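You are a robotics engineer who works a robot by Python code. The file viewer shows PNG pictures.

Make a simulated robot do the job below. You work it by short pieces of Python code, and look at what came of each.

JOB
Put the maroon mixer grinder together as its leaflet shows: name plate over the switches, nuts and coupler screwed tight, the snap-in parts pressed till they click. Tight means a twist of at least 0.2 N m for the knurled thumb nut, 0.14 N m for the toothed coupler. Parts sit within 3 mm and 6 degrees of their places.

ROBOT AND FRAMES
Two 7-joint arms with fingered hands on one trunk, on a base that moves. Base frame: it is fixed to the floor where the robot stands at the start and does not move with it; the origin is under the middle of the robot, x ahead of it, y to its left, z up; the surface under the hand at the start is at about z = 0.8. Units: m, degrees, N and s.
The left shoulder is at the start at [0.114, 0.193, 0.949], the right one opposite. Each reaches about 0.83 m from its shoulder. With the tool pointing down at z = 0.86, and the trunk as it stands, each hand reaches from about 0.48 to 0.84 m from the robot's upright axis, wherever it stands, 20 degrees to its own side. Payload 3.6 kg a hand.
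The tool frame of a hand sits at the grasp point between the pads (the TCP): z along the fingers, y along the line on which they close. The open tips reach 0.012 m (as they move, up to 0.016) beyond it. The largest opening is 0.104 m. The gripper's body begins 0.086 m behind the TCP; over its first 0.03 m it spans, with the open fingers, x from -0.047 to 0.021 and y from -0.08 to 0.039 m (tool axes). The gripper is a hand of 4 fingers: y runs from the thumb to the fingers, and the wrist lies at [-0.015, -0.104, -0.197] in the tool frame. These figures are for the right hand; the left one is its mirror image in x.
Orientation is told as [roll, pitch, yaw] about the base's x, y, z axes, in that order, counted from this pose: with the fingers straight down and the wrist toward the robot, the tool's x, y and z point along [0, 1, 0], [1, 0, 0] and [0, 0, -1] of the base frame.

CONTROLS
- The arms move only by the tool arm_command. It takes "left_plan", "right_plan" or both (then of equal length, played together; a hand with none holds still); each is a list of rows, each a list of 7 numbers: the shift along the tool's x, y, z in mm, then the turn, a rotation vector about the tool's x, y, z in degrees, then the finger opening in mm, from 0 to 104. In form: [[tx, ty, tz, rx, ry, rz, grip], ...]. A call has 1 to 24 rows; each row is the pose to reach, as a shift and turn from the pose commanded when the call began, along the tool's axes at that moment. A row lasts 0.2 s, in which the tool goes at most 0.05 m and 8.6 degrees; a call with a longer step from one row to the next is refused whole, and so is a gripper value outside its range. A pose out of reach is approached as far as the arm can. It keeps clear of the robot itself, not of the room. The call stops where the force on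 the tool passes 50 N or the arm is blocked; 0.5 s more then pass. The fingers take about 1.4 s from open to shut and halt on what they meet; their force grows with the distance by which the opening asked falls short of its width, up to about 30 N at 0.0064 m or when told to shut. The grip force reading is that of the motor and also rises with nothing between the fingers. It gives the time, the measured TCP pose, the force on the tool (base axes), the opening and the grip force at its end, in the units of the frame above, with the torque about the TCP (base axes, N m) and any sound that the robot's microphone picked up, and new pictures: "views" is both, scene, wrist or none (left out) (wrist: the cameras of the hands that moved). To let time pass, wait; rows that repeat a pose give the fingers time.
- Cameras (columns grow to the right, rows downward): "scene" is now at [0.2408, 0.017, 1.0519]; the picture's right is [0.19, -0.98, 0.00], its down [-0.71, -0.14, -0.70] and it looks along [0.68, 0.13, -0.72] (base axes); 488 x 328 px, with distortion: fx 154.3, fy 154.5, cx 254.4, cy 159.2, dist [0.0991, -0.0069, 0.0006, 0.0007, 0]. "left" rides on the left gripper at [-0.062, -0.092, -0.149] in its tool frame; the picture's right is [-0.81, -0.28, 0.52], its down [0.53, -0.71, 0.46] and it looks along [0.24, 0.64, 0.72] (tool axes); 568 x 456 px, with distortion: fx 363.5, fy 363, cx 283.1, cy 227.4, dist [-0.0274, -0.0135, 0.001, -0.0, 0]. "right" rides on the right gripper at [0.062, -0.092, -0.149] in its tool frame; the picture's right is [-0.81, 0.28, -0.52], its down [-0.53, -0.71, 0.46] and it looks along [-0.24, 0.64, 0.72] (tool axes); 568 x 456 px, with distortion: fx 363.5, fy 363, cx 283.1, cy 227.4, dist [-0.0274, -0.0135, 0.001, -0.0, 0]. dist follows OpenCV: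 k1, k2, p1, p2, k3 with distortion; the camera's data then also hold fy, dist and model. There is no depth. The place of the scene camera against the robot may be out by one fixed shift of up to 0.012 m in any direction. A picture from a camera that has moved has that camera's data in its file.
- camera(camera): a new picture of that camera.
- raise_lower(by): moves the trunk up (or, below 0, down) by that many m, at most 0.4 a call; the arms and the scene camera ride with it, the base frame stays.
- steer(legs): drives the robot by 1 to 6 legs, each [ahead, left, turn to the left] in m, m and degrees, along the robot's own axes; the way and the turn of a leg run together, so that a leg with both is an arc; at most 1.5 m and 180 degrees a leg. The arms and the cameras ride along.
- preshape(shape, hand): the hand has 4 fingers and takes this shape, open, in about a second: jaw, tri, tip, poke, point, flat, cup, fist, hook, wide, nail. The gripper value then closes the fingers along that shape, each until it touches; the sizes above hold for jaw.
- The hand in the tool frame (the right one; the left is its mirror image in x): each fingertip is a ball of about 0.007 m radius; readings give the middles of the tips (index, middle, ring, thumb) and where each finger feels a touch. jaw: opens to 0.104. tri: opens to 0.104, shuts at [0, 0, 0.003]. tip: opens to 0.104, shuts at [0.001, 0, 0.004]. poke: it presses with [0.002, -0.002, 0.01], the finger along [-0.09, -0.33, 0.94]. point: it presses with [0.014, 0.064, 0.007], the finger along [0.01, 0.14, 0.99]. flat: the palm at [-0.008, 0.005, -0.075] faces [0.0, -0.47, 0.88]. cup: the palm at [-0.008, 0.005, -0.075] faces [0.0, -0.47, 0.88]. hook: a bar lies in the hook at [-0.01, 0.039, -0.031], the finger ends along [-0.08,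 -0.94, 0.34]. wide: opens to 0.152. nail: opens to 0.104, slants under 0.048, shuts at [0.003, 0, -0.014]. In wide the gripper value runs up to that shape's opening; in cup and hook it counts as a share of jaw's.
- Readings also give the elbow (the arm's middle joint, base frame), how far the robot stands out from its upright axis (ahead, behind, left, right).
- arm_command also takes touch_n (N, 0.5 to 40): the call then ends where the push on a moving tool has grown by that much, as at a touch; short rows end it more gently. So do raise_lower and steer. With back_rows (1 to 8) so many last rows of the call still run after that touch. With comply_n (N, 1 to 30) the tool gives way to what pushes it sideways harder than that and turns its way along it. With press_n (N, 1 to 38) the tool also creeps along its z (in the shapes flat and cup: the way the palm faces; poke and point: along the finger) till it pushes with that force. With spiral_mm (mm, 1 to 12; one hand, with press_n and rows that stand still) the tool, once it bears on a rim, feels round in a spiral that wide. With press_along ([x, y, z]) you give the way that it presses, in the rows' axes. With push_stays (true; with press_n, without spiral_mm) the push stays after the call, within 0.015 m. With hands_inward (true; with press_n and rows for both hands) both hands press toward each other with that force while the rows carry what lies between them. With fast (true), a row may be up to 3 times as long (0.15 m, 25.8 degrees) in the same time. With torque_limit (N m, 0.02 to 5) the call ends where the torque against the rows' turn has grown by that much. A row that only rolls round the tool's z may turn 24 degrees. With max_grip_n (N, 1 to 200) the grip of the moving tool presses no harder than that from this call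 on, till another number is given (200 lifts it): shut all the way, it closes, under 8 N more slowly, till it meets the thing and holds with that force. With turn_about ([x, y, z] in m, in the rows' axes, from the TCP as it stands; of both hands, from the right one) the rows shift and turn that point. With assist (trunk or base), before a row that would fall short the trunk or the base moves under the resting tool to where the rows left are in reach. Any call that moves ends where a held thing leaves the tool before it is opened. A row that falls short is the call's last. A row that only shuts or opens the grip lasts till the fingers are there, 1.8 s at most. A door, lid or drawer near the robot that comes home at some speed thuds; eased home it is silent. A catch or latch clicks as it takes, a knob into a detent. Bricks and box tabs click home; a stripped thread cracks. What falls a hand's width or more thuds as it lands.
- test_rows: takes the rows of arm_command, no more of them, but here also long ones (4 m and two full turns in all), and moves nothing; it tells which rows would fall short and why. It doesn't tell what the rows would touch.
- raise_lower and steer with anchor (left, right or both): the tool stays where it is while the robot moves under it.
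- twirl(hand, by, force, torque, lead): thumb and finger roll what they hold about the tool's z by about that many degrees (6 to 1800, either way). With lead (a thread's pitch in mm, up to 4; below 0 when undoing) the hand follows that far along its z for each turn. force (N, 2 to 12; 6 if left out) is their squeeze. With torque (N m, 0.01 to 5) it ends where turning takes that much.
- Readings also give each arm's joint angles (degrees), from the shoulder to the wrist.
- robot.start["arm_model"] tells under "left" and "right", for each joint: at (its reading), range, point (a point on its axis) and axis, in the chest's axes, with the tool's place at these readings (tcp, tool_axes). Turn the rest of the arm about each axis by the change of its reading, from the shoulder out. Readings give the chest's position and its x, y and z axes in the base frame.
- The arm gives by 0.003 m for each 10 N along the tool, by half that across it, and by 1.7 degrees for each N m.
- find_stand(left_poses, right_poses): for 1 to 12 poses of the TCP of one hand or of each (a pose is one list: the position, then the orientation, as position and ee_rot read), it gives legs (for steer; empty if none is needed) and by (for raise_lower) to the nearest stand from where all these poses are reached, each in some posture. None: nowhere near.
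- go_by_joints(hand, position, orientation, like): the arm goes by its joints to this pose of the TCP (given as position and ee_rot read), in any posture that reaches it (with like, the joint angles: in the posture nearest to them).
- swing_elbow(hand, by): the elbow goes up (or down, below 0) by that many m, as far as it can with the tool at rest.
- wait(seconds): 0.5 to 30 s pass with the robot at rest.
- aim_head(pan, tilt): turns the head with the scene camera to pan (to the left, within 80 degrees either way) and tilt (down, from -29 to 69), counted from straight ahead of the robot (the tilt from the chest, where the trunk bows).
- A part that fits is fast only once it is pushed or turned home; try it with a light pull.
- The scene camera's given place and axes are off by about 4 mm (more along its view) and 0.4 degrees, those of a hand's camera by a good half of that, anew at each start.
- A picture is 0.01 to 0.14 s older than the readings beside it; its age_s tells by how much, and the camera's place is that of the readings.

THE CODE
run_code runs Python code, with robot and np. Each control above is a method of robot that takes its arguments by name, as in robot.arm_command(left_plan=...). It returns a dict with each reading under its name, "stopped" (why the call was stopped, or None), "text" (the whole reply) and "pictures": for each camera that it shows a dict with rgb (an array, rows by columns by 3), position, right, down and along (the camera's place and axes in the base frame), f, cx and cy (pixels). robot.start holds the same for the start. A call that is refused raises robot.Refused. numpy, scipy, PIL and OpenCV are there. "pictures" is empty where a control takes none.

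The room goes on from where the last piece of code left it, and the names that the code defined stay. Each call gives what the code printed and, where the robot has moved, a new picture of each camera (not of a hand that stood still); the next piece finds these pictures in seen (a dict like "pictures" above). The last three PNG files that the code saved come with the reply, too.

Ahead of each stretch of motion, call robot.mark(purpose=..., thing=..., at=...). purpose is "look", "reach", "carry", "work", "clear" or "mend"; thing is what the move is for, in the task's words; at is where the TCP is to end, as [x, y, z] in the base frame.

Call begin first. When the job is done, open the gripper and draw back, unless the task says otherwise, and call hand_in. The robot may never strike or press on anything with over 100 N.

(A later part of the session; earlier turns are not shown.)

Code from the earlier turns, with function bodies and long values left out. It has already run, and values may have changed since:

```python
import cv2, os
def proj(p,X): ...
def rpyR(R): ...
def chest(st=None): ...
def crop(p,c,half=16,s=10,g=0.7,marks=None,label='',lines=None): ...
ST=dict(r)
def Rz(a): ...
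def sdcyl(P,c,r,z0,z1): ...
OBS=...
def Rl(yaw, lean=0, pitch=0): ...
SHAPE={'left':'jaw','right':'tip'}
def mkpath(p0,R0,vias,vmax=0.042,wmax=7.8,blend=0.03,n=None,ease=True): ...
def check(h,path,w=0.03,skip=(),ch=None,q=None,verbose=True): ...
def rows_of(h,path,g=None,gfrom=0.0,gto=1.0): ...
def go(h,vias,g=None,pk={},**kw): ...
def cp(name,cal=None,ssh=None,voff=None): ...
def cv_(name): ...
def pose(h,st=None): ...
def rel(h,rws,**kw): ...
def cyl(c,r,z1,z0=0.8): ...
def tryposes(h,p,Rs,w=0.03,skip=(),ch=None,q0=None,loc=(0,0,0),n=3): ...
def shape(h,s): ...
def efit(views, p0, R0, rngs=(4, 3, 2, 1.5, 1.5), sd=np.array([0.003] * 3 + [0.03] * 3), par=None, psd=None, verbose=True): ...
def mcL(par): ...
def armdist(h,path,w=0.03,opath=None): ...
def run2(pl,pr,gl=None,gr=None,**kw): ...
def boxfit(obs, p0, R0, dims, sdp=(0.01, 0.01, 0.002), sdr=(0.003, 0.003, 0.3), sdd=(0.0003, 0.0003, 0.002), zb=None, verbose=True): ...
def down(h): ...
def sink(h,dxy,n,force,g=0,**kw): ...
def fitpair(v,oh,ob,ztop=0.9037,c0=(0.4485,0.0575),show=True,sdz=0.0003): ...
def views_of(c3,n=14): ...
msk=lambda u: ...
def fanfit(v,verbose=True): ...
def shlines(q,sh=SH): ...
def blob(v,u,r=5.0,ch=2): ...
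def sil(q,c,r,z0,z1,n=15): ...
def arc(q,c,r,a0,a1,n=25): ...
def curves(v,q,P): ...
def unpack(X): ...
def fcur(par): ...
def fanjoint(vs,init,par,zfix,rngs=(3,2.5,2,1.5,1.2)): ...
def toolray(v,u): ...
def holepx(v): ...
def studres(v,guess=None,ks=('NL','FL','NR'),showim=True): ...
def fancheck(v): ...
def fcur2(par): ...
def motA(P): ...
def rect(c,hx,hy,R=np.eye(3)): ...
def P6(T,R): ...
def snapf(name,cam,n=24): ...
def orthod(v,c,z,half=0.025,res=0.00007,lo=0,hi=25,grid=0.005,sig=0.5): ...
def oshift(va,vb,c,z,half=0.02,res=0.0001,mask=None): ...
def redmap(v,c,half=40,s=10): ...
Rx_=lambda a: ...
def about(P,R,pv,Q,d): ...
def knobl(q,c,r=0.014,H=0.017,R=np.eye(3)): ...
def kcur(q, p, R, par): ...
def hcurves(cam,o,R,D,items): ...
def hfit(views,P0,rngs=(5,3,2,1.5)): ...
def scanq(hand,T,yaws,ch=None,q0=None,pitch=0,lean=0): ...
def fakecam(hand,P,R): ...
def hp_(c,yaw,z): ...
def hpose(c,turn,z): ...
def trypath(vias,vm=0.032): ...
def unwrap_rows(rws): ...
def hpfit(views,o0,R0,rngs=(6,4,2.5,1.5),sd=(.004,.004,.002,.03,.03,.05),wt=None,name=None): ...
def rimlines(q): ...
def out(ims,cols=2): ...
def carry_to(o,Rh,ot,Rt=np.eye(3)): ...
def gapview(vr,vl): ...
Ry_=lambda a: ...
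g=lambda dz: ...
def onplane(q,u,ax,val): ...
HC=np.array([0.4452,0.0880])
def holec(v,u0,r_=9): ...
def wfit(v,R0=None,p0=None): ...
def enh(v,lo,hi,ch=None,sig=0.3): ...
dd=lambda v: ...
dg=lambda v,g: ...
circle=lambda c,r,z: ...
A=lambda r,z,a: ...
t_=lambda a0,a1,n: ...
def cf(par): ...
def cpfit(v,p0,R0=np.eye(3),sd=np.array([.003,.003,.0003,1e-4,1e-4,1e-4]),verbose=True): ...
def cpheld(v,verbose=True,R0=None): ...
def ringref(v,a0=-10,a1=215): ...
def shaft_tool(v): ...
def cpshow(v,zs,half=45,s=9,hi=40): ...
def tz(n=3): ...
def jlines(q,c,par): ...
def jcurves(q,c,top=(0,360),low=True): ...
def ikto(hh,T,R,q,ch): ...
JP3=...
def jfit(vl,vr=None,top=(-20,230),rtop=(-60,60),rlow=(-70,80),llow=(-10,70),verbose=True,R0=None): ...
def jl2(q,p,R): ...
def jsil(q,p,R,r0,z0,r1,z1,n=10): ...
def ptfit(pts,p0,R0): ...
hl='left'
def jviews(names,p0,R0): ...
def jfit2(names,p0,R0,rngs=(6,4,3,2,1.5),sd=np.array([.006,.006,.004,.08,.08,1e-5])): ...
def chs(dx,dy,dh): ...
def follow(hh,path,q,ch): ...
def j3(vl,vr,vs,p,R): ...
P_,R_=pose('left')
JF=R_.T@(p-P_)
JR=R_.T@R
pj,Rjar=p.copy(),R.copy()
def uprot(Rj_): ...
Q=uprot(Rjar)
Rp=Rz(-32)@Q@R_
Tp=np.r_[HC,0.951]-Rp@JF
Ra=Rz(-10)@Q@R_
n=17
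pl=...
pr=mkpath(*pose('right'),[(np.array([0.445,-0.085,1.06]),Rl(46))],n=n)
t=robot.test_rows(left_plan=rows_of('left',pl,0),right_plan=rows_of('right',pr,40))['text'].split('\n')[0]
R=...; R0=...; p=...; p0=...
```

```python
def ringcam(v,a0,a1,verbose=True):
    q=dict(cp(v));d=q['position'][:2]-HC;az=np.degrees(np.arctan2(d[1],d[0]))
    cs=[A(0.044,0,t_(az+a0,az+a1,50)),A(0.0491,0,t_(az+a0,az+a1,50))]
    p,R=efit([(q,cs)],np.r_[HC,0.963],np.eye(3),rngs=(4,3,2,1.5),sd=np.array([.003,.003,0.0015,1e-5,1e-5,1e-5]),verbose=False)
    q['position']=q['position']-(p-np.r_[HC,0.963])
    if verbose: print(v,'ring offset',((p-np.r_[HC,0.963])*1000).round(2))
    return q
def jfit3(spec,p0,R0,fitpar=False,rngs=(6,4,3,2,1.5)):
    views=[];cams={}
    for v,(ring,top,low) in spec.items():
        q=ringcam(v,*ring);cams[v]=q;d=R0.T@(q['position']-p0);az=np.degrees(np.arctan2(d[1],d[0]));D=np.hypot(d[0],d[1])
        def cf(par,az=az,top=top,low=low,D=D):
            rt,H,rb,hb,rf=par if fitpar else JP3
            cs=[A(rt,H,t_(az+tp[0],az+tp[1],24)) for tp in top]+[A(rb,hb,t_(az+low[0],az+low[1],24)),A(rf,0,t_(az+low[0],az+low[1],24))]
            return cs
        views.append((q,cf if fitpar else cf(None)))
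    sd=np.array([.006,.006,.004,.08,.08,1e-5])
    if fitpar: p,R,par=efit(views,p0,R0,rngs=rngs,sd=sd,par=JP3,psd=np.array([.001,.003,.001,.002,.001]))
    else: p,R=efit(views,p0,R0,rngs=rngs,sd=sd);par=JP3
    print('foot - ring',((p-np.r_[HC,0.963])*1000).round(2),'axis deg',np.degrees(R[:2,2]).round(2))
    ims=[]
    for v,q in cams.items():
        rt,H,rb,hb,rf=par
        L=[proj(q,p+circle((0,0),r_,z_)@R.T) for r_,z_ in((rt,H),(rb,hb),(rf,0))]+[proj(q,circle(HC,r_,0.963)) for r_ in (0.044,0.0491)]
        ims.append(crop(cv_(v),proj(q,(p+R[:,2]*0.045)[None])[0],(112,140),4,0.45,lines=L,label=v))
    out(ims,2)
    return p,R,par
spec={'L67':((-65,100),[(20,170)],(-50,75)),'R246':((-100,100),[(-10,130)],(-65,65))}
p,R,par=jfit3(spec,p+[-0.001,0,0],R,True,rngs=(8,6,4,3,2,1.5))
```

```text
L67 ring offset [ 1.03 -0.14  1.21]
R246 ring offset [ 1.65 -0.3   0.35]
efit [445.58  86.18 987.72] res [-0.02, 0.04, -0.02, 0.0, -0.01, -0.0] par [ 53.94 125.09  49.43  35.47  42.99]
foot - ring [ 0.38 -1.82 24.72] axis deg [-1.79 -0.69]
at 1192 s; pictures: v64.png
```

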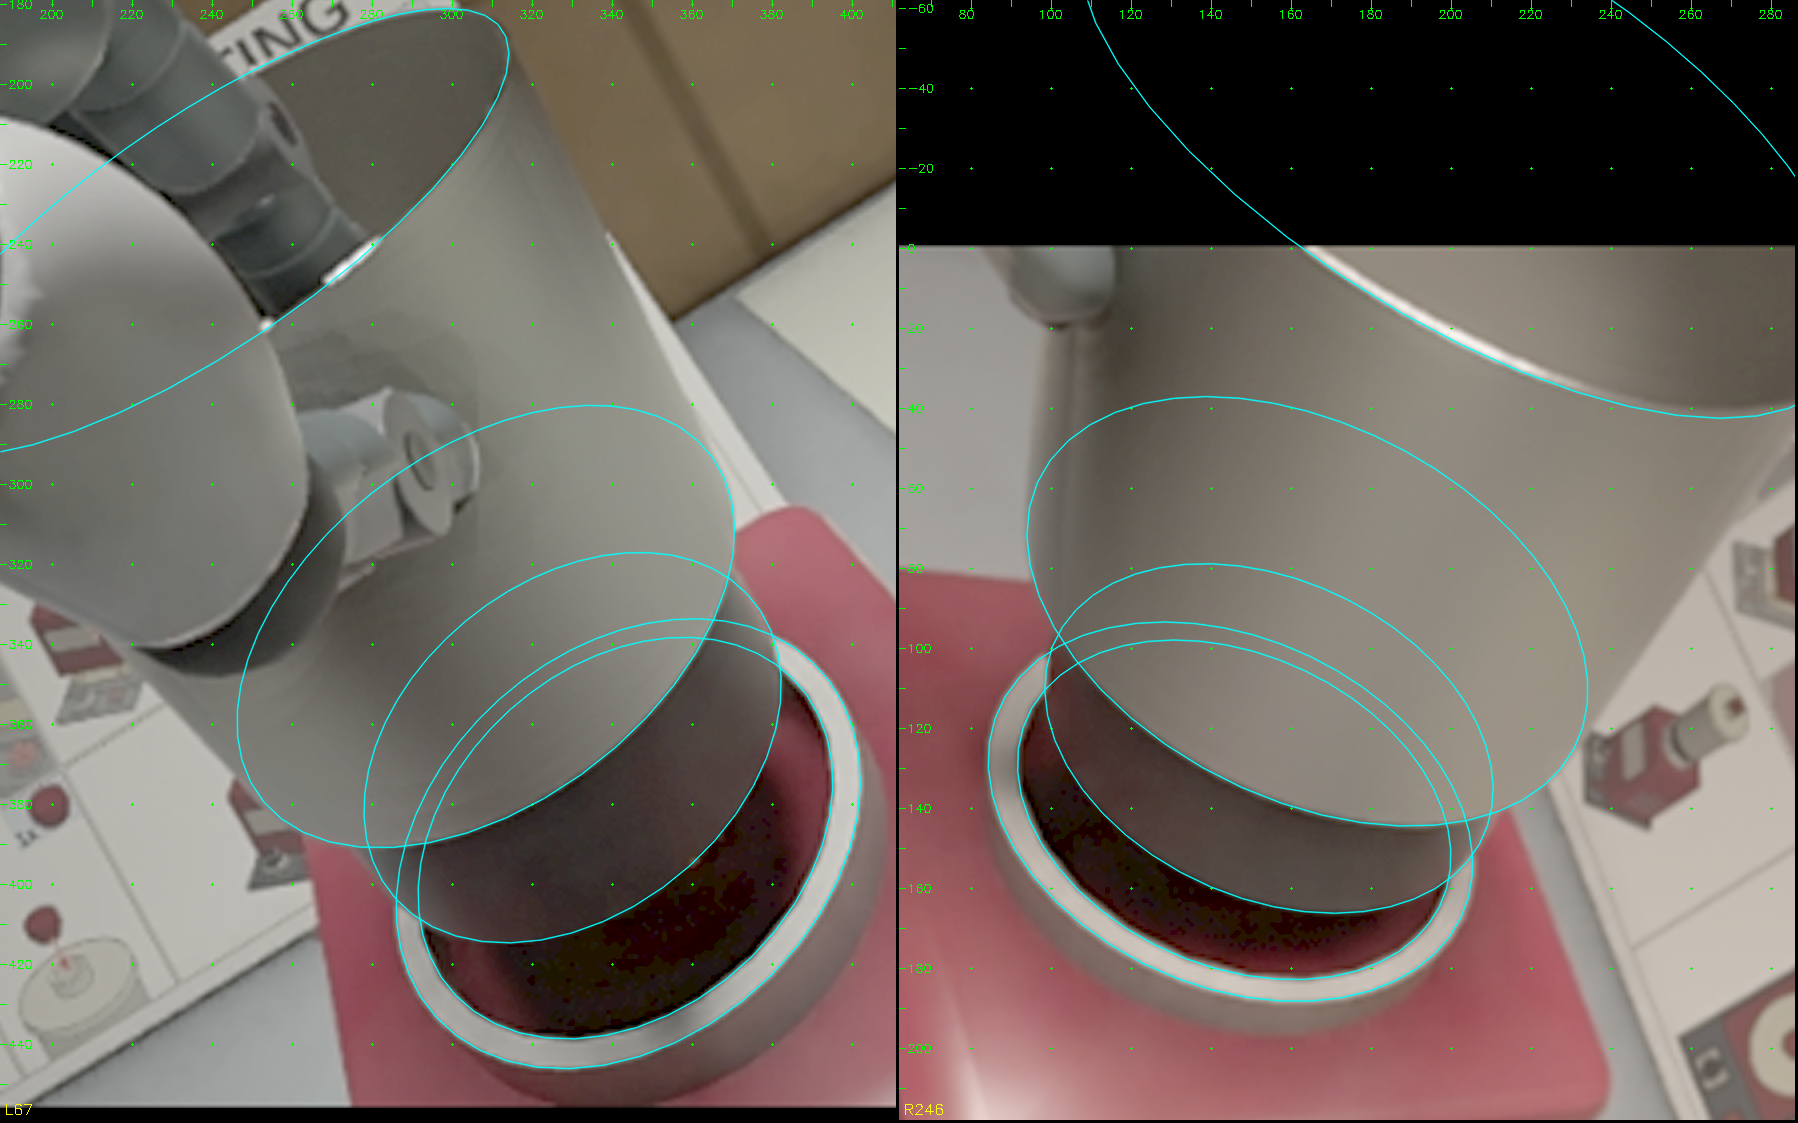

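```python
JP3=par.copy()
def jmove(p,R,z,**kw):
    P_,R_=pose('left');Q=uprot(R);f=np.r_[HC,z]
    return f+Q@(P_-p),Q@R_
T1,R1=jmove(p,R,0.9665)
r=go(hl,[(T1,R1)],0,pk=dict(vmax=0.008));print(r['left_fingertips'])
q=snapf('L68','left',8);qr=snapf('R247','right',8)
spec={'L68':((-50,90),[(20,170)],(-45,70)),'R247':((-85,85),[(-10,130)],(-65,65))}
p,R,_=jfit3(spec,np.r_[HC,0.9665],np.eye(3),rngs=(3,2,1.5,1.2))
```

```text
t 1192.9 left [0.392, 0.0793, 1.0654] [-6.7, -27.1, -9.0] F [-0.5, 0.1, -3.6] T [-0.02, 0.16, 0.0] w 0.0045 gf 28.4 q [118, 72, -78, 129, 46, -54, 63] el [0.04 0.37 1.14]
  >> left_touch: [[-0.006, 0.0073, 0.0025], [0.0107, 0.0004, 0.001], [0.0278, 0.0025, -0.0016], [-0.0003, 0.0016, 0.0022]]
   est [0.3926 0.0796 1.0661] [ -6.82 -27.22  -8.81]
[[-0.0041, 0.0095, 0.004], [0.0111, 0.0063, 0.0029], [0.0274, 0.007, 0.0009], [-0.0041, -0.0021, -0.0017]]
L68 ring offset [-0.45 -0.73  2.25]
R247 ring offset [ 1.35 -0.25  0.35]
efit [446.09  87.55 965.28] res [-0.2, 0.06, -0.01, 0.17, -0.18, 0.0] par []
foot - ring [ 0.89 -0.45  2.28] axis deg [0.15 0.12]
at 1193 s; pictures: scene, left, v65.png
```

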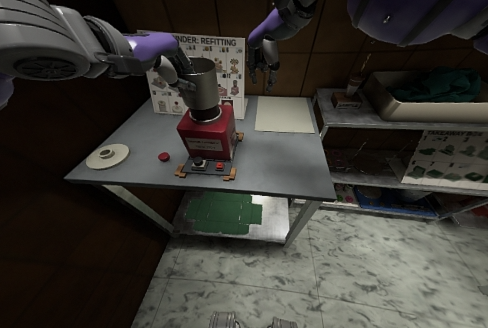

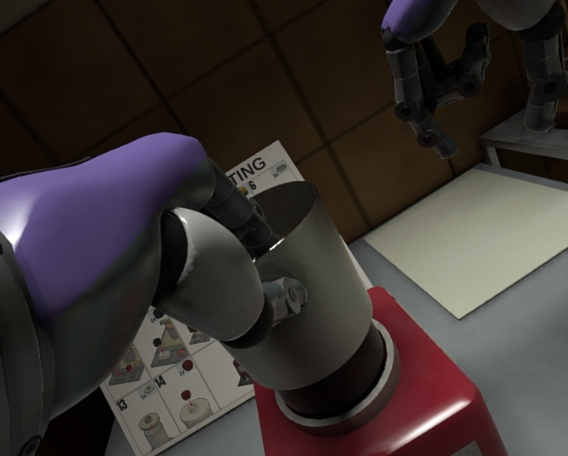

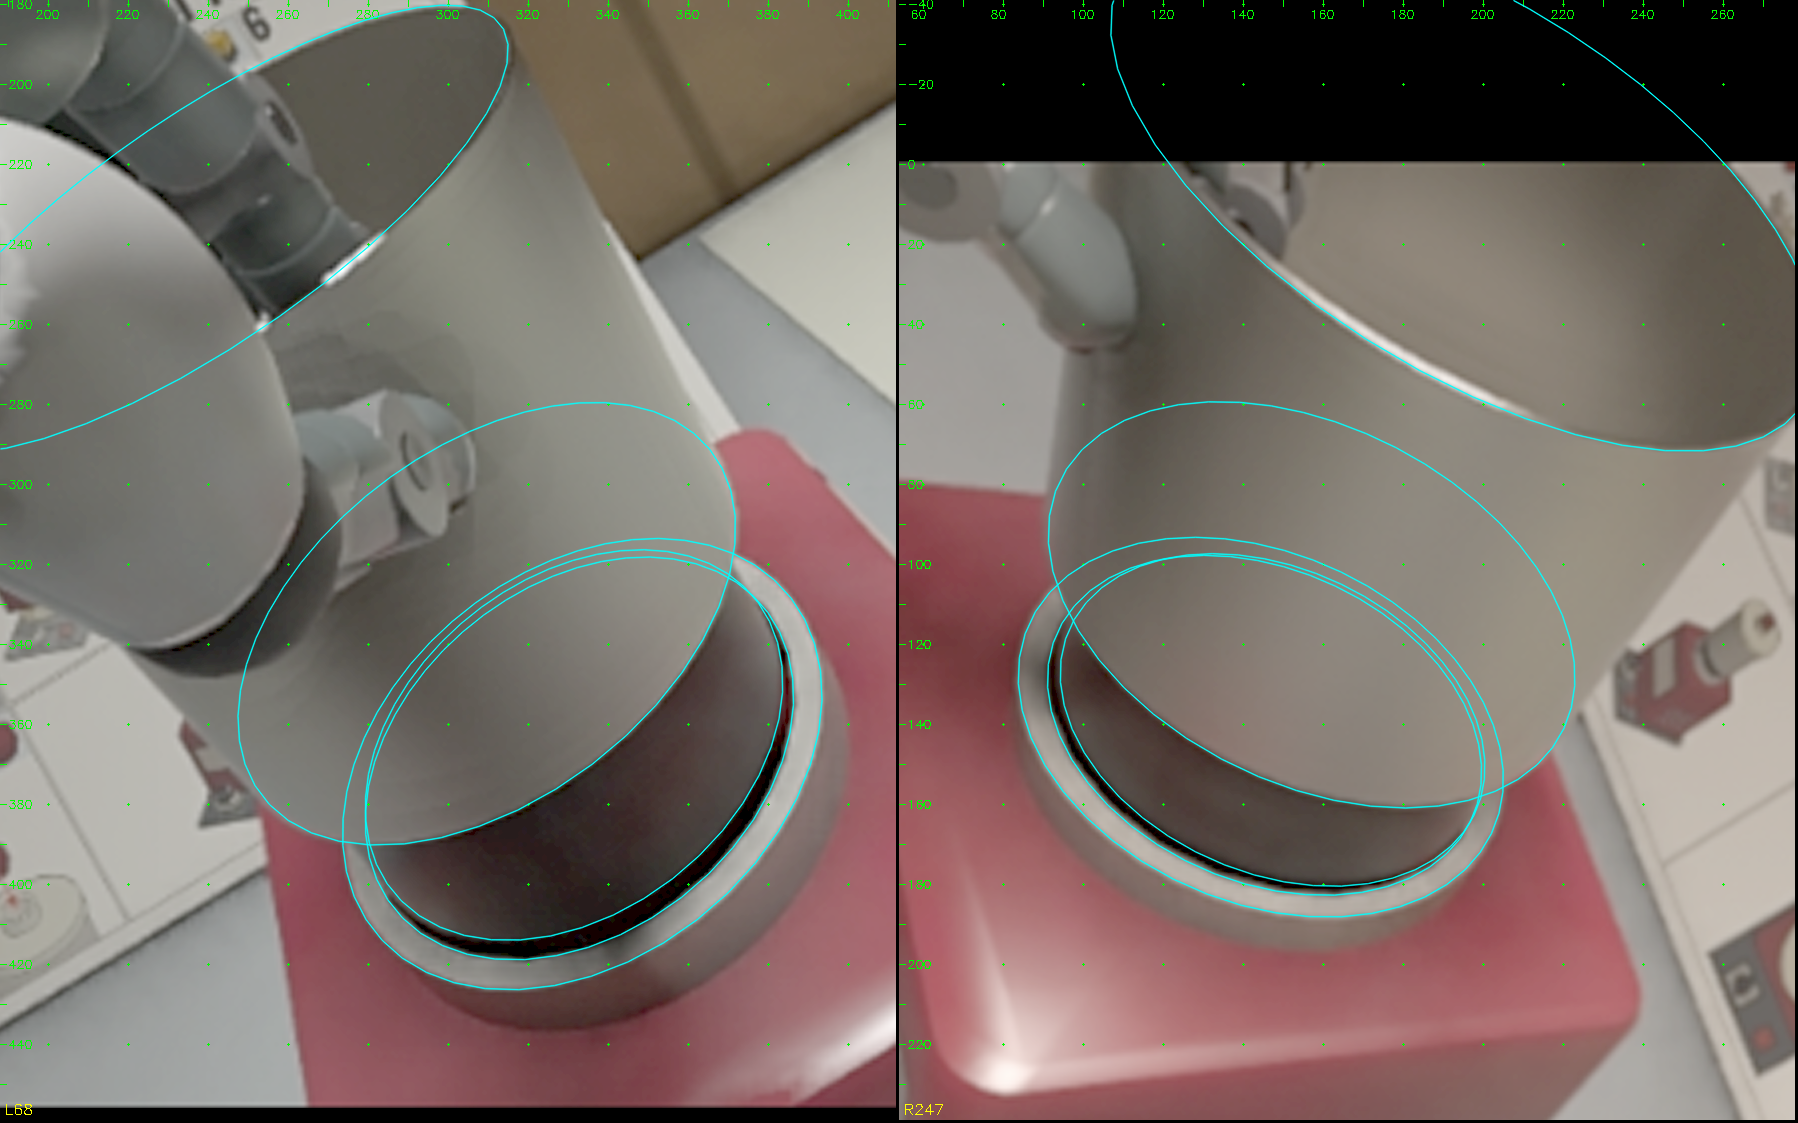

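```python
P_,R_=pose('left')
dl=lambda v,g=0:np.r_[R_.T@np.array(v,float),0,0,0,g]
r=rel(hl,[dl([-0.8,0.4,-z]) for z in (0.5,1.5,3,4.5,6.5,9,11.5,13.5,15,16.5,18)],touch_n=4.5);print(r['left_fingertips'])
q=snapf('L69','left',8);qr=snapf('R248','right',8)
P1,R1=pose('left');p0=p+(P1-P_);print(p0)
def jfit4(spec,p0,R0,rngs=(4,3,2,1.5,1.2)):
    views=[];cams={}
    for v,(ring,top,low) in spec.items():
        q=ringcam(v,*ring);cams[v]=q;d=R0.T@(q['position']-p0);az=np.degrees(np.arctan2(d[1],d[0]));rt,H,rb,hb,rf=JP3
        views.append((q,[A(rt,H,t_(az+tp[0],az+tp[1],24)) for tp in top]+[A(rb,hb,t_(az+low[0],az+low[1],24))]))
    p,R=efit(views,p0,R0,rngs=rngs,sd=np.array([.004,.004,.004,.05,.05,1e-5]))
    print('foot - ring',((p-np.r_[HC,0.963])*1000).round(2),'axis deg',np.degrees(R[:2,2]).round(2))
    ims=[]
    for v,q in cams.items():
        rt,H,rb,hb,rf=JP3
        L=[proj(q,p+circle((0,0),r_,z_)@R.T) for r_,z_ in((rt,H),(rb,hb))]+[proj(q,circle(HC,r_,0.963)) for r_ in (0.0491,)]
        ims.append(crop(cv_(v),proj(q,(p+R[:,2]*0.06)[None])[0],(112,140),4,0.45,lines=L,label=v))
    out(ims,2);return p,R
p,R=jfit4({'L69':((-45,80),[(20,170)],(-45,70)),'R248':((-70,70),[(-30,130)],(-65,65))},p0,np.eye(3))
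```

```text
t 1195.3 left [0.3918, 0.0808, 1.0496] [-6.7, -27.2, -8.9] F [-0.1, 1.2, 0.2] T [-0.04, 0.12, 0.0] w 0.0045 gf 27.7 q [115, 72, -78, 130, 43, -52, 65] el [0.04 0.37 1.14]
  >> left_touch: [[-0.0059, 0.0072, 0.0025], [0.0109, 0.0014, 0.0014], [0.0284, 0.0027, -0.0017], [-0.0002, 0.0021, 0.0017]]
   est [0.3917 0.0803 1.0485] [ -6.79 -27.2   -8.83]
[[-0.0041, 0.0095, 0.004], [0.0111, 0.0063, 0.0029], [0.0274, 0.007, 0.0009], [-0.0033, -0.0021, -0.0009]]
[0.4455 0.0885 0.9478]
L69 ring offset [0. 0. 0.]
R248 ring offset [ 1.23 -0.88  1.17]
efit [445.24  87.47 950.03] res [-0.09, -0.52, -0.16, 0.18] par []
foot - ring [  0.04  -0.53 -12.97] axis deg [-0.06 -0.14]
at 1195 s; pictures: scene, left, v66.png
```

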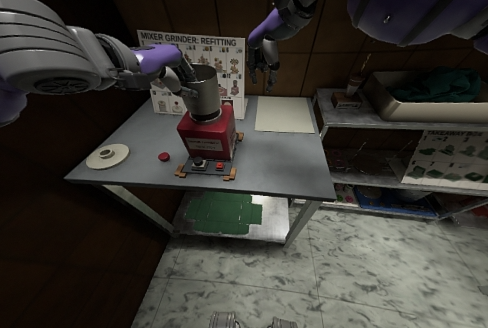

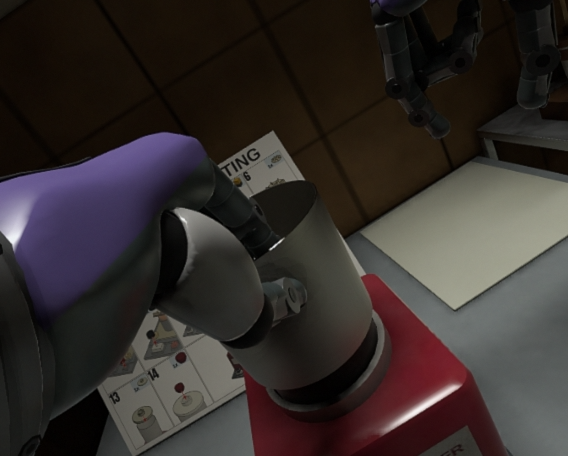

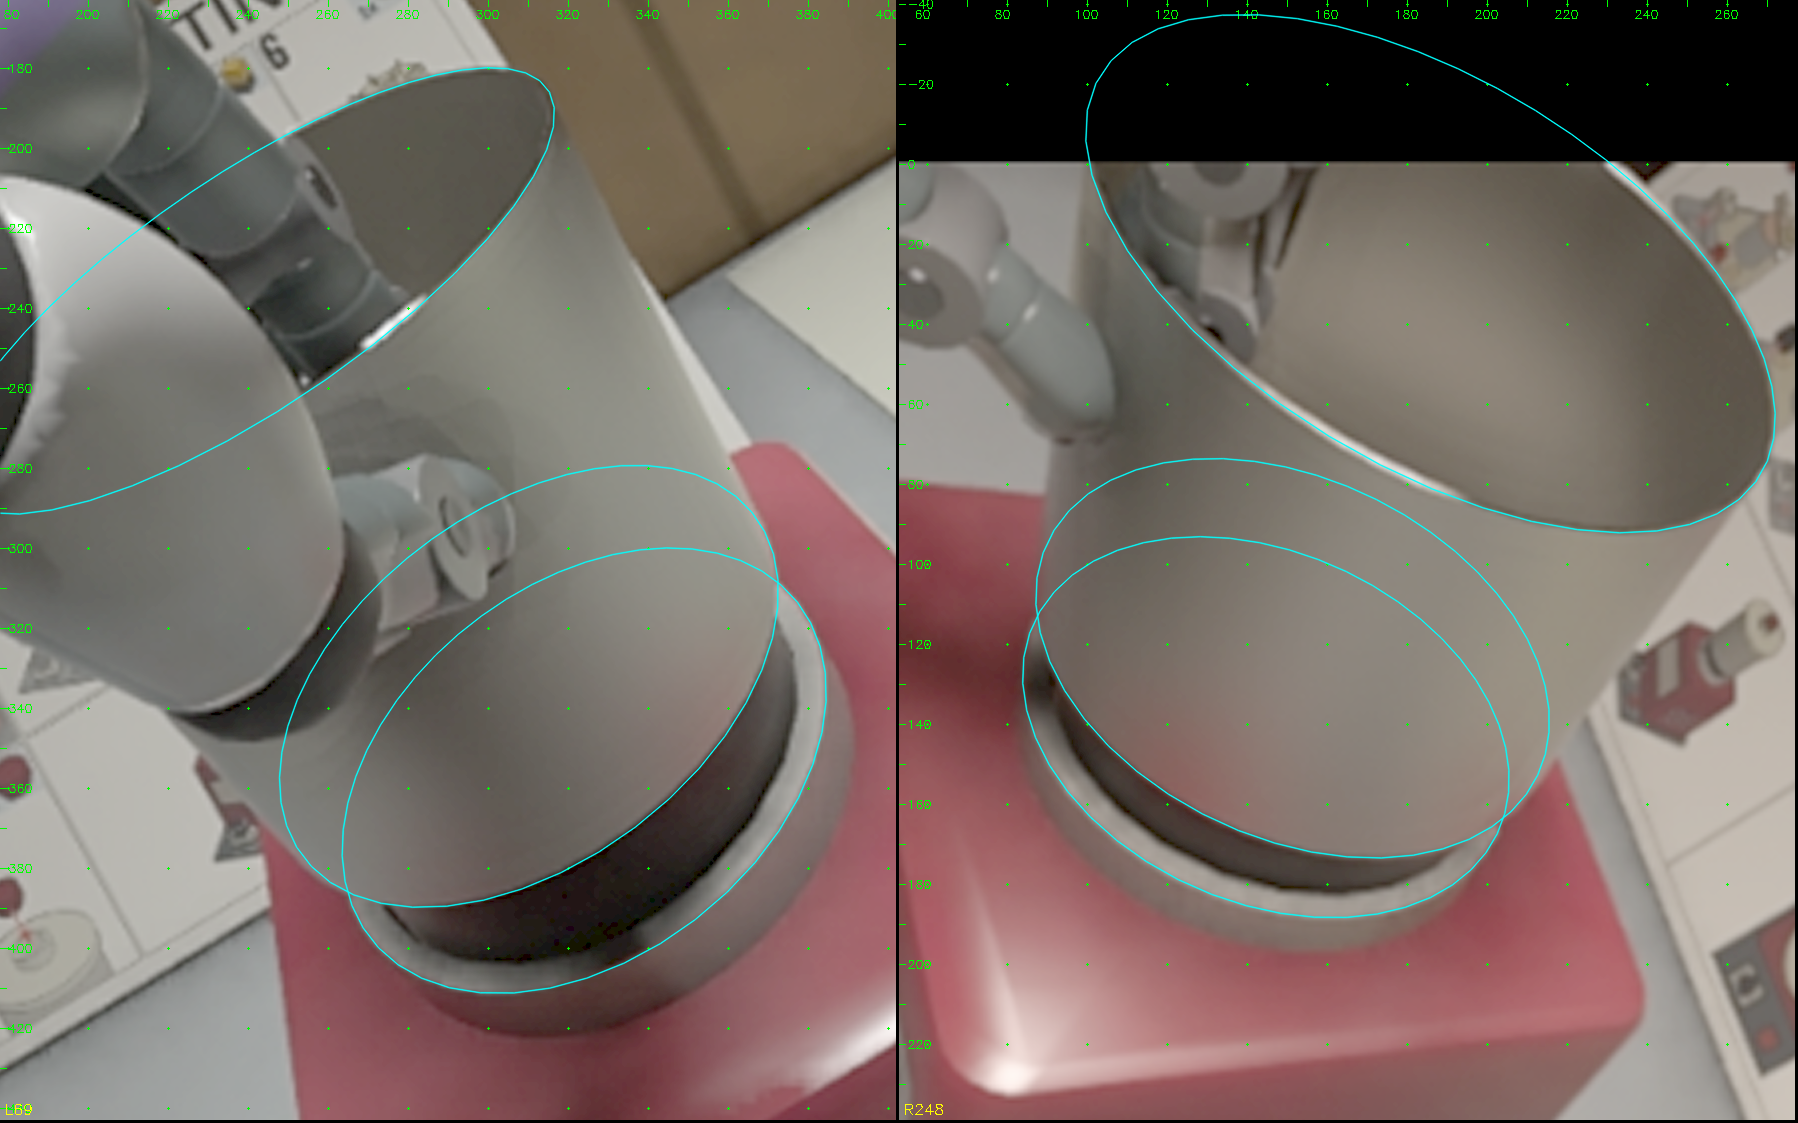

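```python
JARP=p.copy()
LP=np.array([0.36,0.45,0.815])
print(views_of(LP,12));print(views_of([0.365,0.265,0.815],12))
ims=[]
for v in ['R240','R245','L66','S29','S30','R244']:
    q=cp(v);u=proj(q,LP[None])[0];hh=55 if v[0]!='S' else 36
    ims.append(cv2.resize(crop(cv_(v),u,hh,6 if v[0]!='S' else 9,0.6,label=v,lines=[proj(q,circle(LP,0.056,0.815))]),(600,600)))
out(ims,3)
```

```text
[(0.314, 'L66', [328.0, 419.0]), (0.424, 'R124', [305.0, 16.0]), (0.424, 'R125', [307.0, 18.0]), (0.432, 'R121', [311.0, 19.0]), (0.432, 'R122', [311.0, 18.0]), (0.44, 'R114', [275.0, 25.0]), (0.44, 'R120', [340.0, 50.0]), (0.441, 'R123', [344.0, 58.0]), (0.443, 'L29', [89.0, 254.0]), (0.444, 'R119', [340.0, 51.0]), (0.45, 'L30', [90.0, 264.0]), (0.452, 'L25', [30.0, 334.0])]
[(0.215, 'R23', [39.0, 154.0]), (0.228, 'R132', [139.0, 83.0]), (0.228, 'R133', [140.0, 85.0]), (0.23, 'R202', [22.0, 129.0]), (0.233, 'R118', [166.0, 100.0]), (0.233, 'R201', [22.0, 131.0]), (0.234, 'R117', [165.0, 94.0]), (0.234, 'R131', [171.0, 92.0]), (0.235, 'R22', [38.0, 183.0]), (0.236, 'R135', [162.0, 84.0]), (0.237, 'R128', [171.0, 91.0]), (0.237, 'R136', [148.0, 98.0])]
at 1195 s; pictures: v67.png
```

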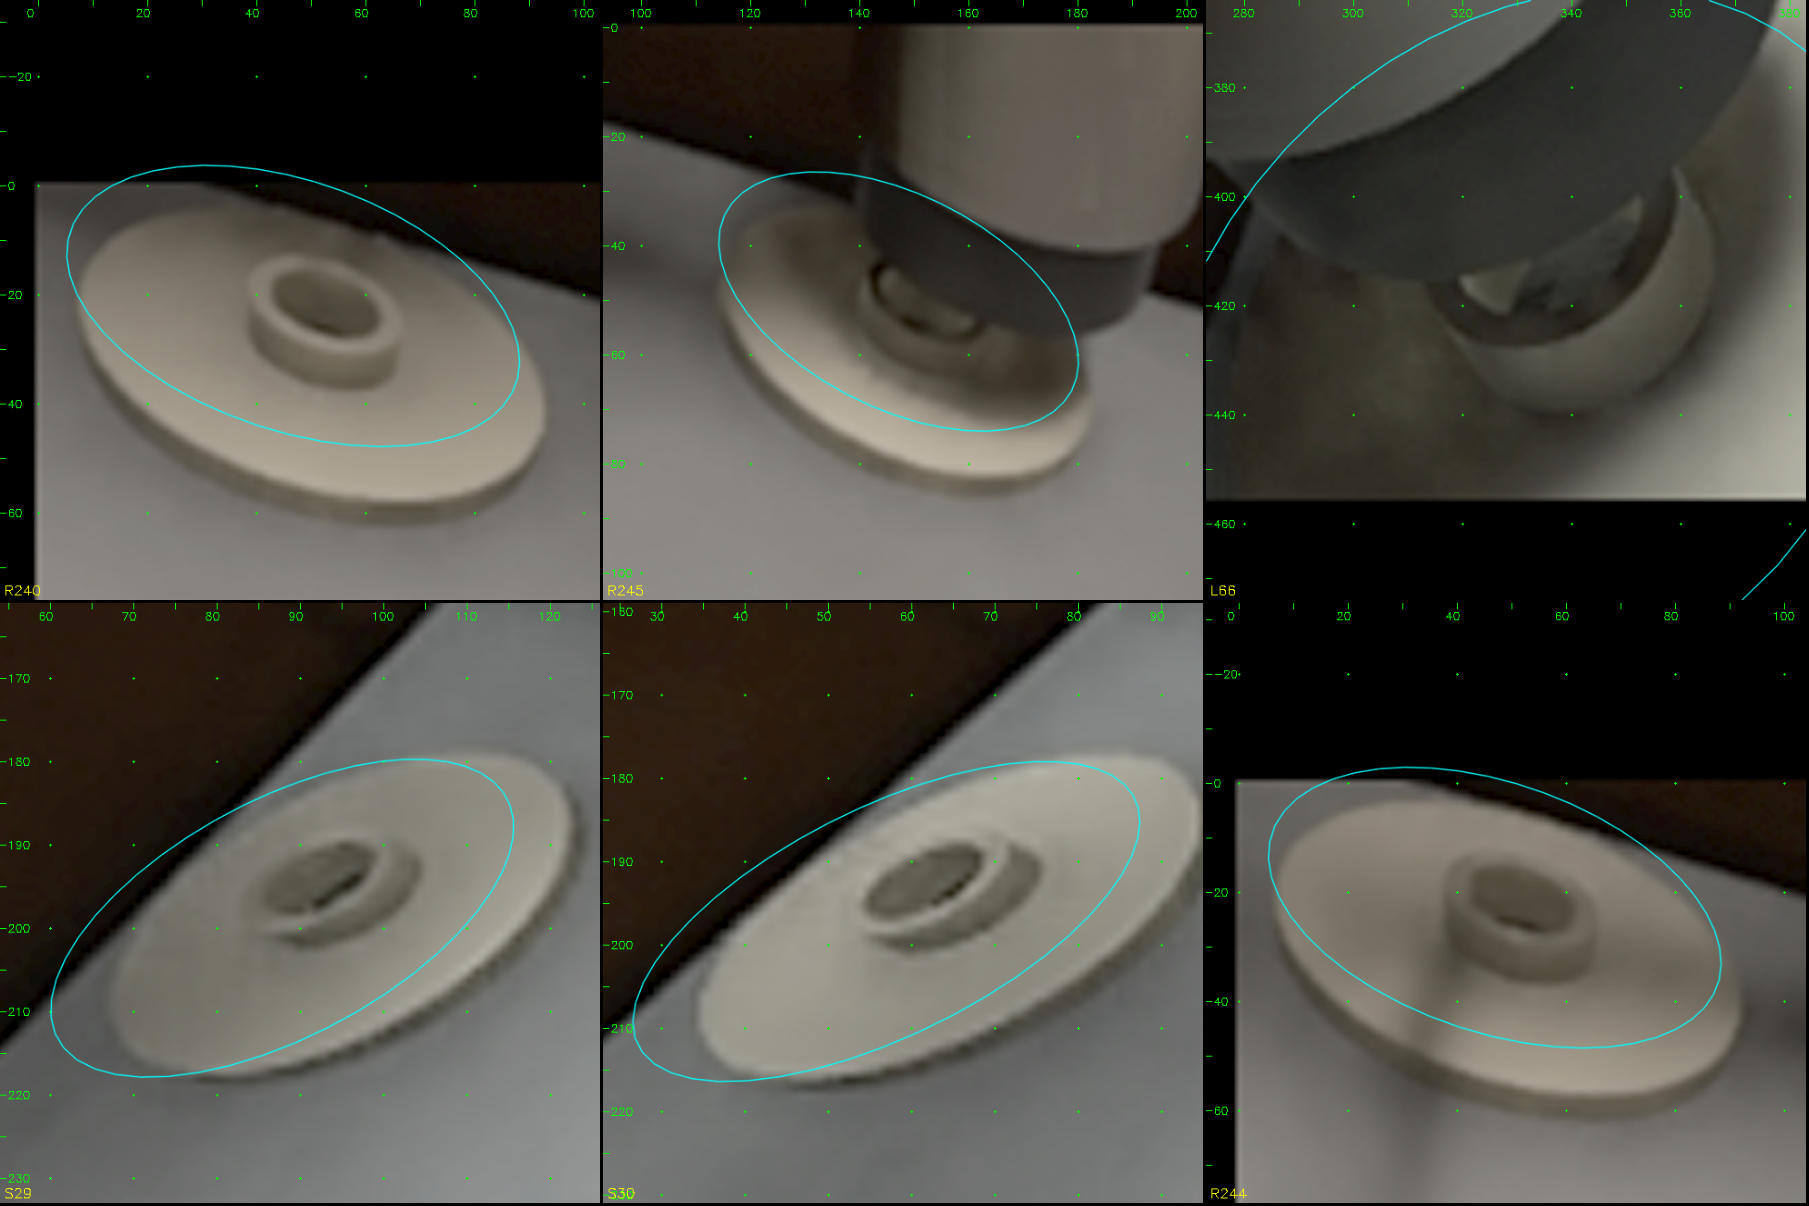

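```python
def lcurves(q,c,sel=(1,1,1,1,1),top=(0,360),R0=np.eye(3)):
    d=R0.T@(q['position']-c);az=np.degrees(np.arctan2(d[1],d[0]))
    def cf(par):
        rd,th,rc,hc,ri=par
        cs=[A(rd,0,t_(az+top[0],az+top[1],50)),A(rd,-th,t_(az-60,az+60,20)),A(rc,0,t_(az-70,az+70,16)),A(rc,hc,t_(az-70,az+70,16)),A(ri,hc,t_(0,345,24))]
        return [c_ for c_,s in zip(cs,sel) if s]
    return cf
def llines(q,p,R,par):
    rd,th,rc,hc,ri=par
    return [proj(q,p+circle((0,0),r_,z_)@R.T) for r_,z_ in((rd,0),(rd,-th),(rc,0),(rc,hc),(ri,hc))]
c0_=np.array([0.3605,0.4295,0.814]);par0=[0.056,0.006,0.0195,0.012,0.014]
views=[(cp(v),lcurves(cp(v),c0_,*s)) for v,s in {'R240':((1,1,1,1,1),),'R244':((1,1,1,1,1),),'R245':((1,1,1,0,0),(-100,100)),'L66':((1,1,1,1,0),(-10,90)),'S29':((1,0,1,0,1),),'S30':((1,0,1,0,1),)}.items()]
LC,R,LPAR=efit(views,c0_,np.eye(3),rngs=(5,4,3,2,1.5,1.2),sd=np.array([.005,.005,.004,1e-5,1e-5,1e-5]),par=par0,psd=np.array([.002,.002,.002,.003,.002]))
ims=[]
for v in ['R240','R245','L66','S29','S30','R244']:
    q=cp(v);u=proj(q,LC[None])[0];hh=55 if v[0]!='S' else 36
    if v=='L66': hh=85
    ims.append(cv2.resize(crop(cv_(v),u,hh,6 if v[0]!='S' else 9,0.6,label=v,lines=llines(q,LC,R,LPAR)),(600,600)))
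out(ims,3)
```

```text
efit [364.88 440.47 809.72] res [0.0, 0.36, -0.02, 0.0, -0.11, -0.1, -0.64, -0.36, 0.06, -0.06, 0.22, 0.2, 0.04, 0.0, 0.0, -0.27, 0.0, 0.02, -0.11, 0.06, 0.02, -0.02, 0.03] par [57.75  0.57 17.71 14.45 13.18]
at 1195 s; pictures: v68.png
```

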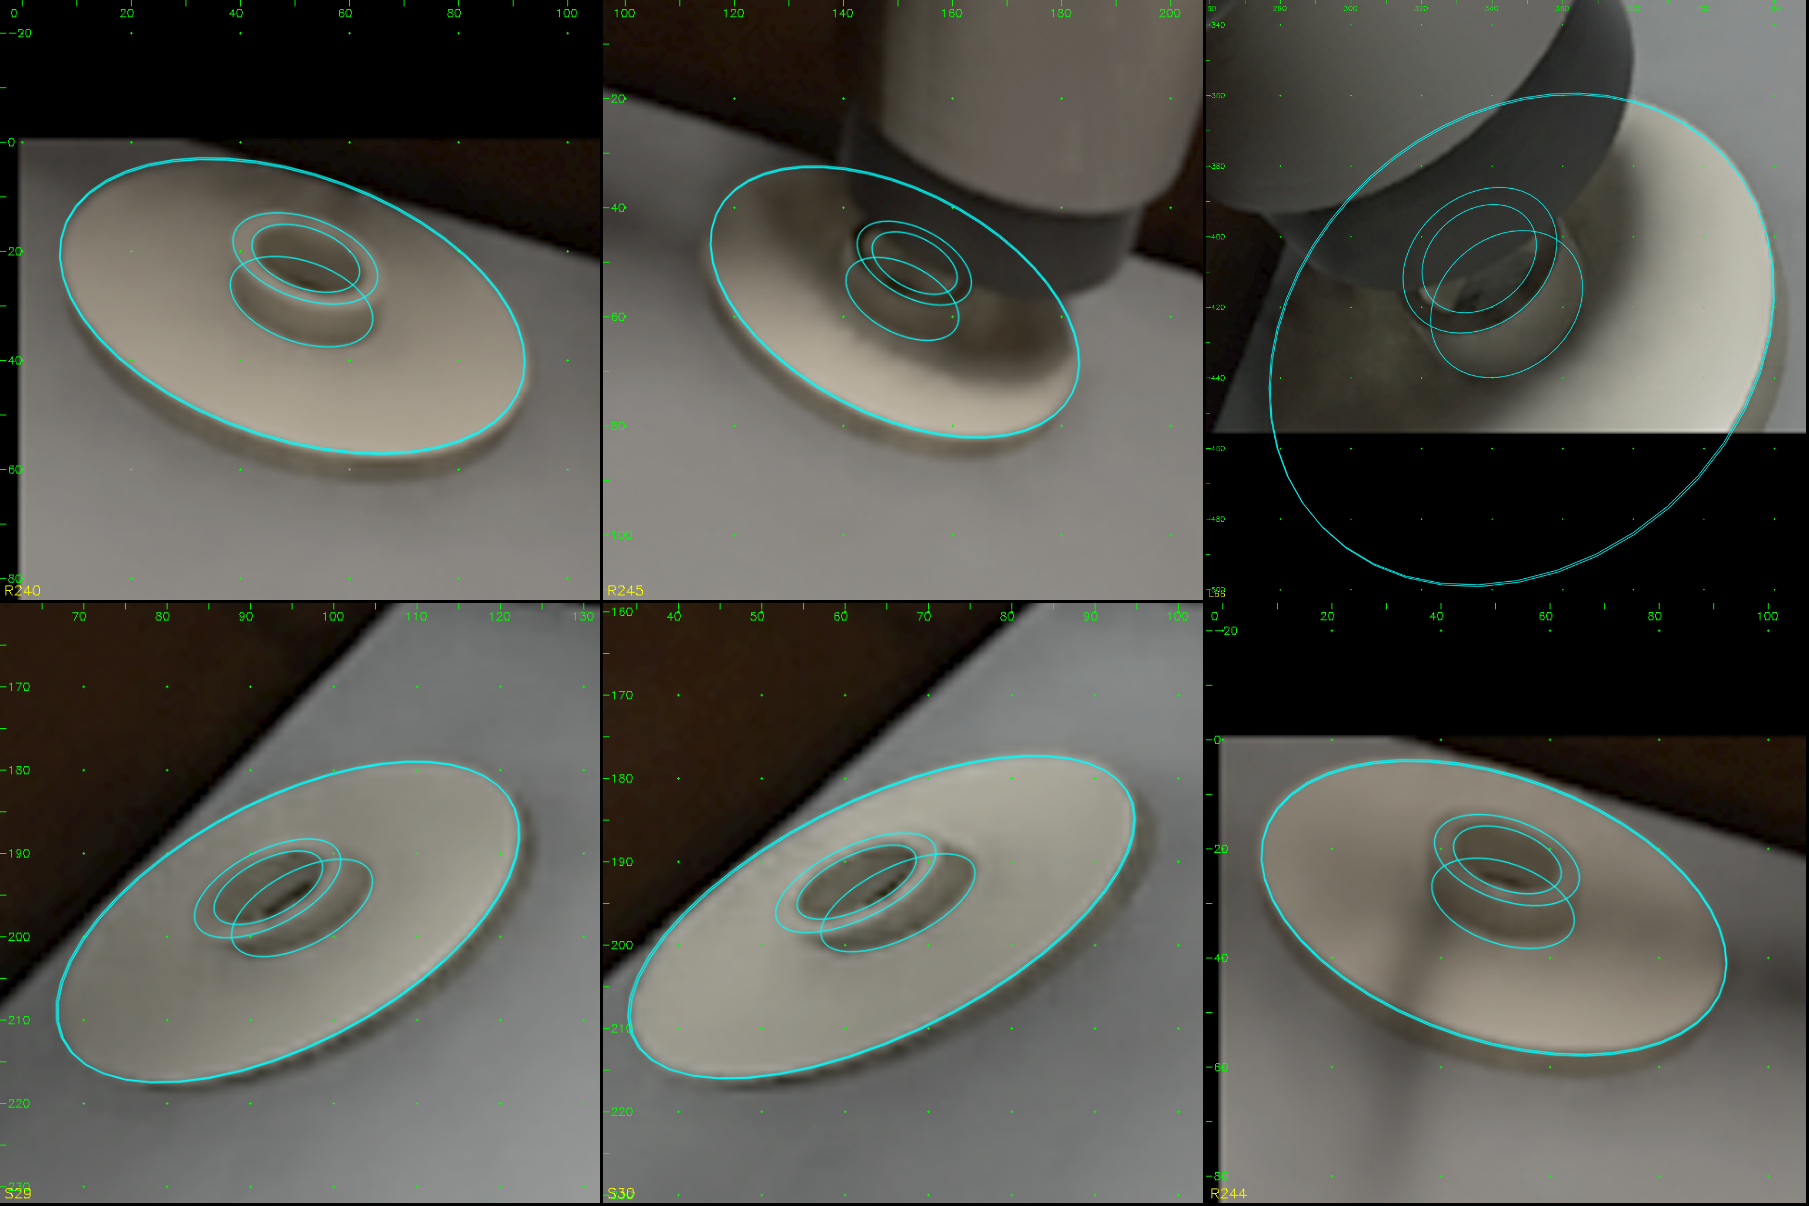

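```python
LPAR[1]=0.0072
OBS['jar']=lambda P:sdcyl(P,HC,.054,.95,1.0752)
OBS['lid']=lambda P:np.minimum(sdcyl(P,LC[:2],.058,.8,.81),sdcyl(P,LC[:2],.018,.8,.8245))
OBS['cap']=cyl((0.365,0.265),0.018,0.825)
TRI=np.array([0.0005,0,0.0035])
SHAPE['left']='tri'
for yw in (0,15,30):
    Tl=np.r_[LC[:2],LC[2]+0.0097]-Rl(yw)@TRI
    tryposes('left',Tl,[yw],0.05,skip=('lid',),n=2)
for yw in (-30,-15,0,15):
    tryposes('left',np.r_[HC,1.095],[yw],0.036,skip=('jar',),n=2)
P_,R_=pose('left')
Rlid=Rl(20);Tl=np.r_[LC[:2],LC[2]+0.0097]-Rlid@TRI
n=16
vias=[(np.array([0.36,0.22,1.10]),Rl(0,0,0)),(Tl+[0,-0.03,0.13],Rl(17)),(Tl+[0,0,0.04],Rlid)]
pl=mkpath(P_+[0,0,0.055],R_,vias,blend=0.05)
check('left',pl,0.05);print(len(pl))
for Tr,yw in (((0.445,-0.085,1.11),46),((0.455,-0.095,1.115),48)):
    qq,ep,er=ikto('right',np.array(Tr),Rl(yw),np.array(ST['right_joint angles'],float),chest());fc=fakecam('right',np.array(Tr),Rl(yw))
    print(Tr,yw,round(ep),round(er),qq.round(),proj(fc,np.array([np.r_[HC,0.963],np.r_[HC,1.075],np.r_[HC,1.10],np.r_[HC,1.12]])).round().tolist(),fc['position'].round(3))
```

```text
0 err 0 0 [(-0.012, 'lwall', 24), (0.007, 'table', 12)] [102.  80. -92.  71. 103. -34. -15.]
15 err 0 0 [(0.007, 'table', 12), (0.015, 'lwall', 24)] [102.  81. -92.  78.  78. -34.  21.]
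30 err 0 0 [(0.007, 'table', 12), (0.025, 'lwall', 14)] [101.  80. -91.  83.  60. -42.  50.]
-30 err 0 0 [(0.106, 'coup', 0), (0.115, 'housing', 0)] [132.  50. -80.  88.  91. -72.   9.]
-15 err 0 0 [(0.106, 'coup', 0), (0.115, 'housing', 0)] [132.  49. -80.  93.  81. -76.  29.]
0 err 0 0 [(0.106, 'coup', 0), (0.115, 'housing', 0)] [132.  47. -79.  95.  72. -83.  47.]
15 err 0 0 [(0.107, 'coup', 0), (0.115, 'housing', 0)] [131.  44. -79.  95.  66. -92.  63.]
check left 14 rows; unreach [] clear [(0.025, 'lwall', 'row13', 's24'), (0.026, 'jar', 'row0', 's4'), (0.03, 'lid', 'row13', 's4')] q [108.  83. -92.  83.  72. -42.  30.]
14
(0.445, -0.085, 1.11) 46 0 0 [ 132.   21.  -78.   76.  -90.   72. -168.] [[134.0, 172.0], [168.0, 83.0], [179.0, 56.0], [189.0, 30.0]] [ 0.338 -0.108  1.257]
(0.455, -0.095, 1.115) 48 2 1 [ 131.   21.  -76.   74.  -90.   73. -172.] [[126.0, 166.0], [158.0, 77.0], [168.0, 50.0], [177.0, 25.0]] [ 0.348 -0.122  1.262]
at 1195 s; pictures: none, as the robot has not moved
```

```python
SHAPE['left']='jaw'
robot.mark(purpose='clear',thing='jar',at=(P_+[0,0,0.055]).tolist())
r=rel(hl,[dl([0,0,0],26),dl([0,0,0],26),dl([0,0,6],28),dl([0,0,20],30),dl([0,0,38],30),dl([0,0,55],30)],touch_n=5,max_grip_n=200)
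print(r['left_fingertips'])
if not r['stopped']:
    Rlid=Rl(28);Tl=np.r_[LC[:2],LC[2]+0.0097]-Rlid@TRI
    vias=[(np.array([0.36,0.22,1.10]),Rl(5,0,0)),(Tl+[0,-0.03,0.13],Rl(25)),(Tl+[0,0,0.04],Rlid)]
    pl=mkpath(*pose('left'),vias,blend=0.05);n=len(pl)
    pr=mkpath(*pose('right'),[(np.array([0.445,-0.085,1.11]),Rl(46))],n=n)
    d_,_=check('left',pl,0.06);print(min(armdist('left',pl,0.05,pr)))
    t=robot.test_rows(left_plan=rows_of('left',pl,80),right_plan=rows_of('right',pr,40))['text'].split('\n')[0];print(t)
    if t.startswith('every row') and d_>0.015:
        robot.mark(purpose='reach',thing='lid',at=Tl.tolist())
        r=run2(pl,pr,90,40);print(r['stands out'])
        shape(hl,'tri')
        q=snapf('L70','left',8);qr=snapf('R249','right',8);qs=snapf('S37','scene',8)
        out([crop(cv_('L70'),proj(q,LC[None])[0],(120,120),4,0.5,lines=llines(q,LC,np.eye(3),LPAR)),crop(cv_('R249'),(160,120),(110,120),4,0.5,lines=jl2(ringcam('R249',-70,70),JARP,np.eye(3)))],2)
```

```text
t 1199.1 left [0.3919, 0.0802, 1.1042] [-6.7, -27.2, -8.9] F [-0.2, -0.4, 1.2] T [0.02, 0.03, 0.01] w 0.0301 gf 0.1 q [124, 70, -77, 128, 54, -57, 60] el [0.05 0.37 1.16]
   est [0.3919 0.0806 1.1038] [ -6.77 -27.2   -8.83]
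[[-0.0053, 0.022, 0.004], [0.0118, 0.0217, 0.0036], [0.0277, 0.0232, 0.0004], [0.0, -0.0238, 0.0029]]
check left 14 rows; unreach [] clear [(0.023, 'lwall', 'row13', 's14'), (0.027, 'jar', 'row1', 's12'), (0.032, 'lid', 'row13', 's4')] q [110.  82. -94.  85.  64. -46.  44.]
(np.float64(0.136), 1, 2)
every row is in reach
t 1202.4 left [0.3638, 0.4388, 0.8629] [-0.1, 0.3, 28.1] F [-1.2, -0.5, -0.1] T [0.0, 0.04, -0.03] w 0.0888 gf 0.1 q [106, 83, -89, 86, 64, -47, 44] el [-0.02  0.39  1.13]
t 1202.4 right [0.4446, -0.086, 1.1091] [0.1, 0.1, 46.0] F [0.3, -0.4, -1.1] T [0.0, 0.01, 0.02] w 0.0404 gf 0.0 q [132, 21, -78, 76, -90, 72, -168] el [ 0.21 -0.39  1.21]
[0.657, 0.266, 0.611, 0.35]
t 1203.3 left [0.3648, 0.4383, 0.8629] [-0.1, 0.2, 28.1] F [-0.6, 0.3, 0.3] T [-0.03, 0.0, -0.02] w 0.103 gf 0.0 q [106, 83, -89, 86, 64, -47, 44] el [-0.01  0.39  1.13]
[[-0.0076, 0.0549, 0.0041], [0.0083, 0.059, 0.0043], [0.025, -0.0071, -0.0522], [0.0003, -0.0587, 0.0027]]
R249 ring offset [ 1.65 -0.05  1.04]
at 1203 s; pictures: scene, right, left, v69.png
```

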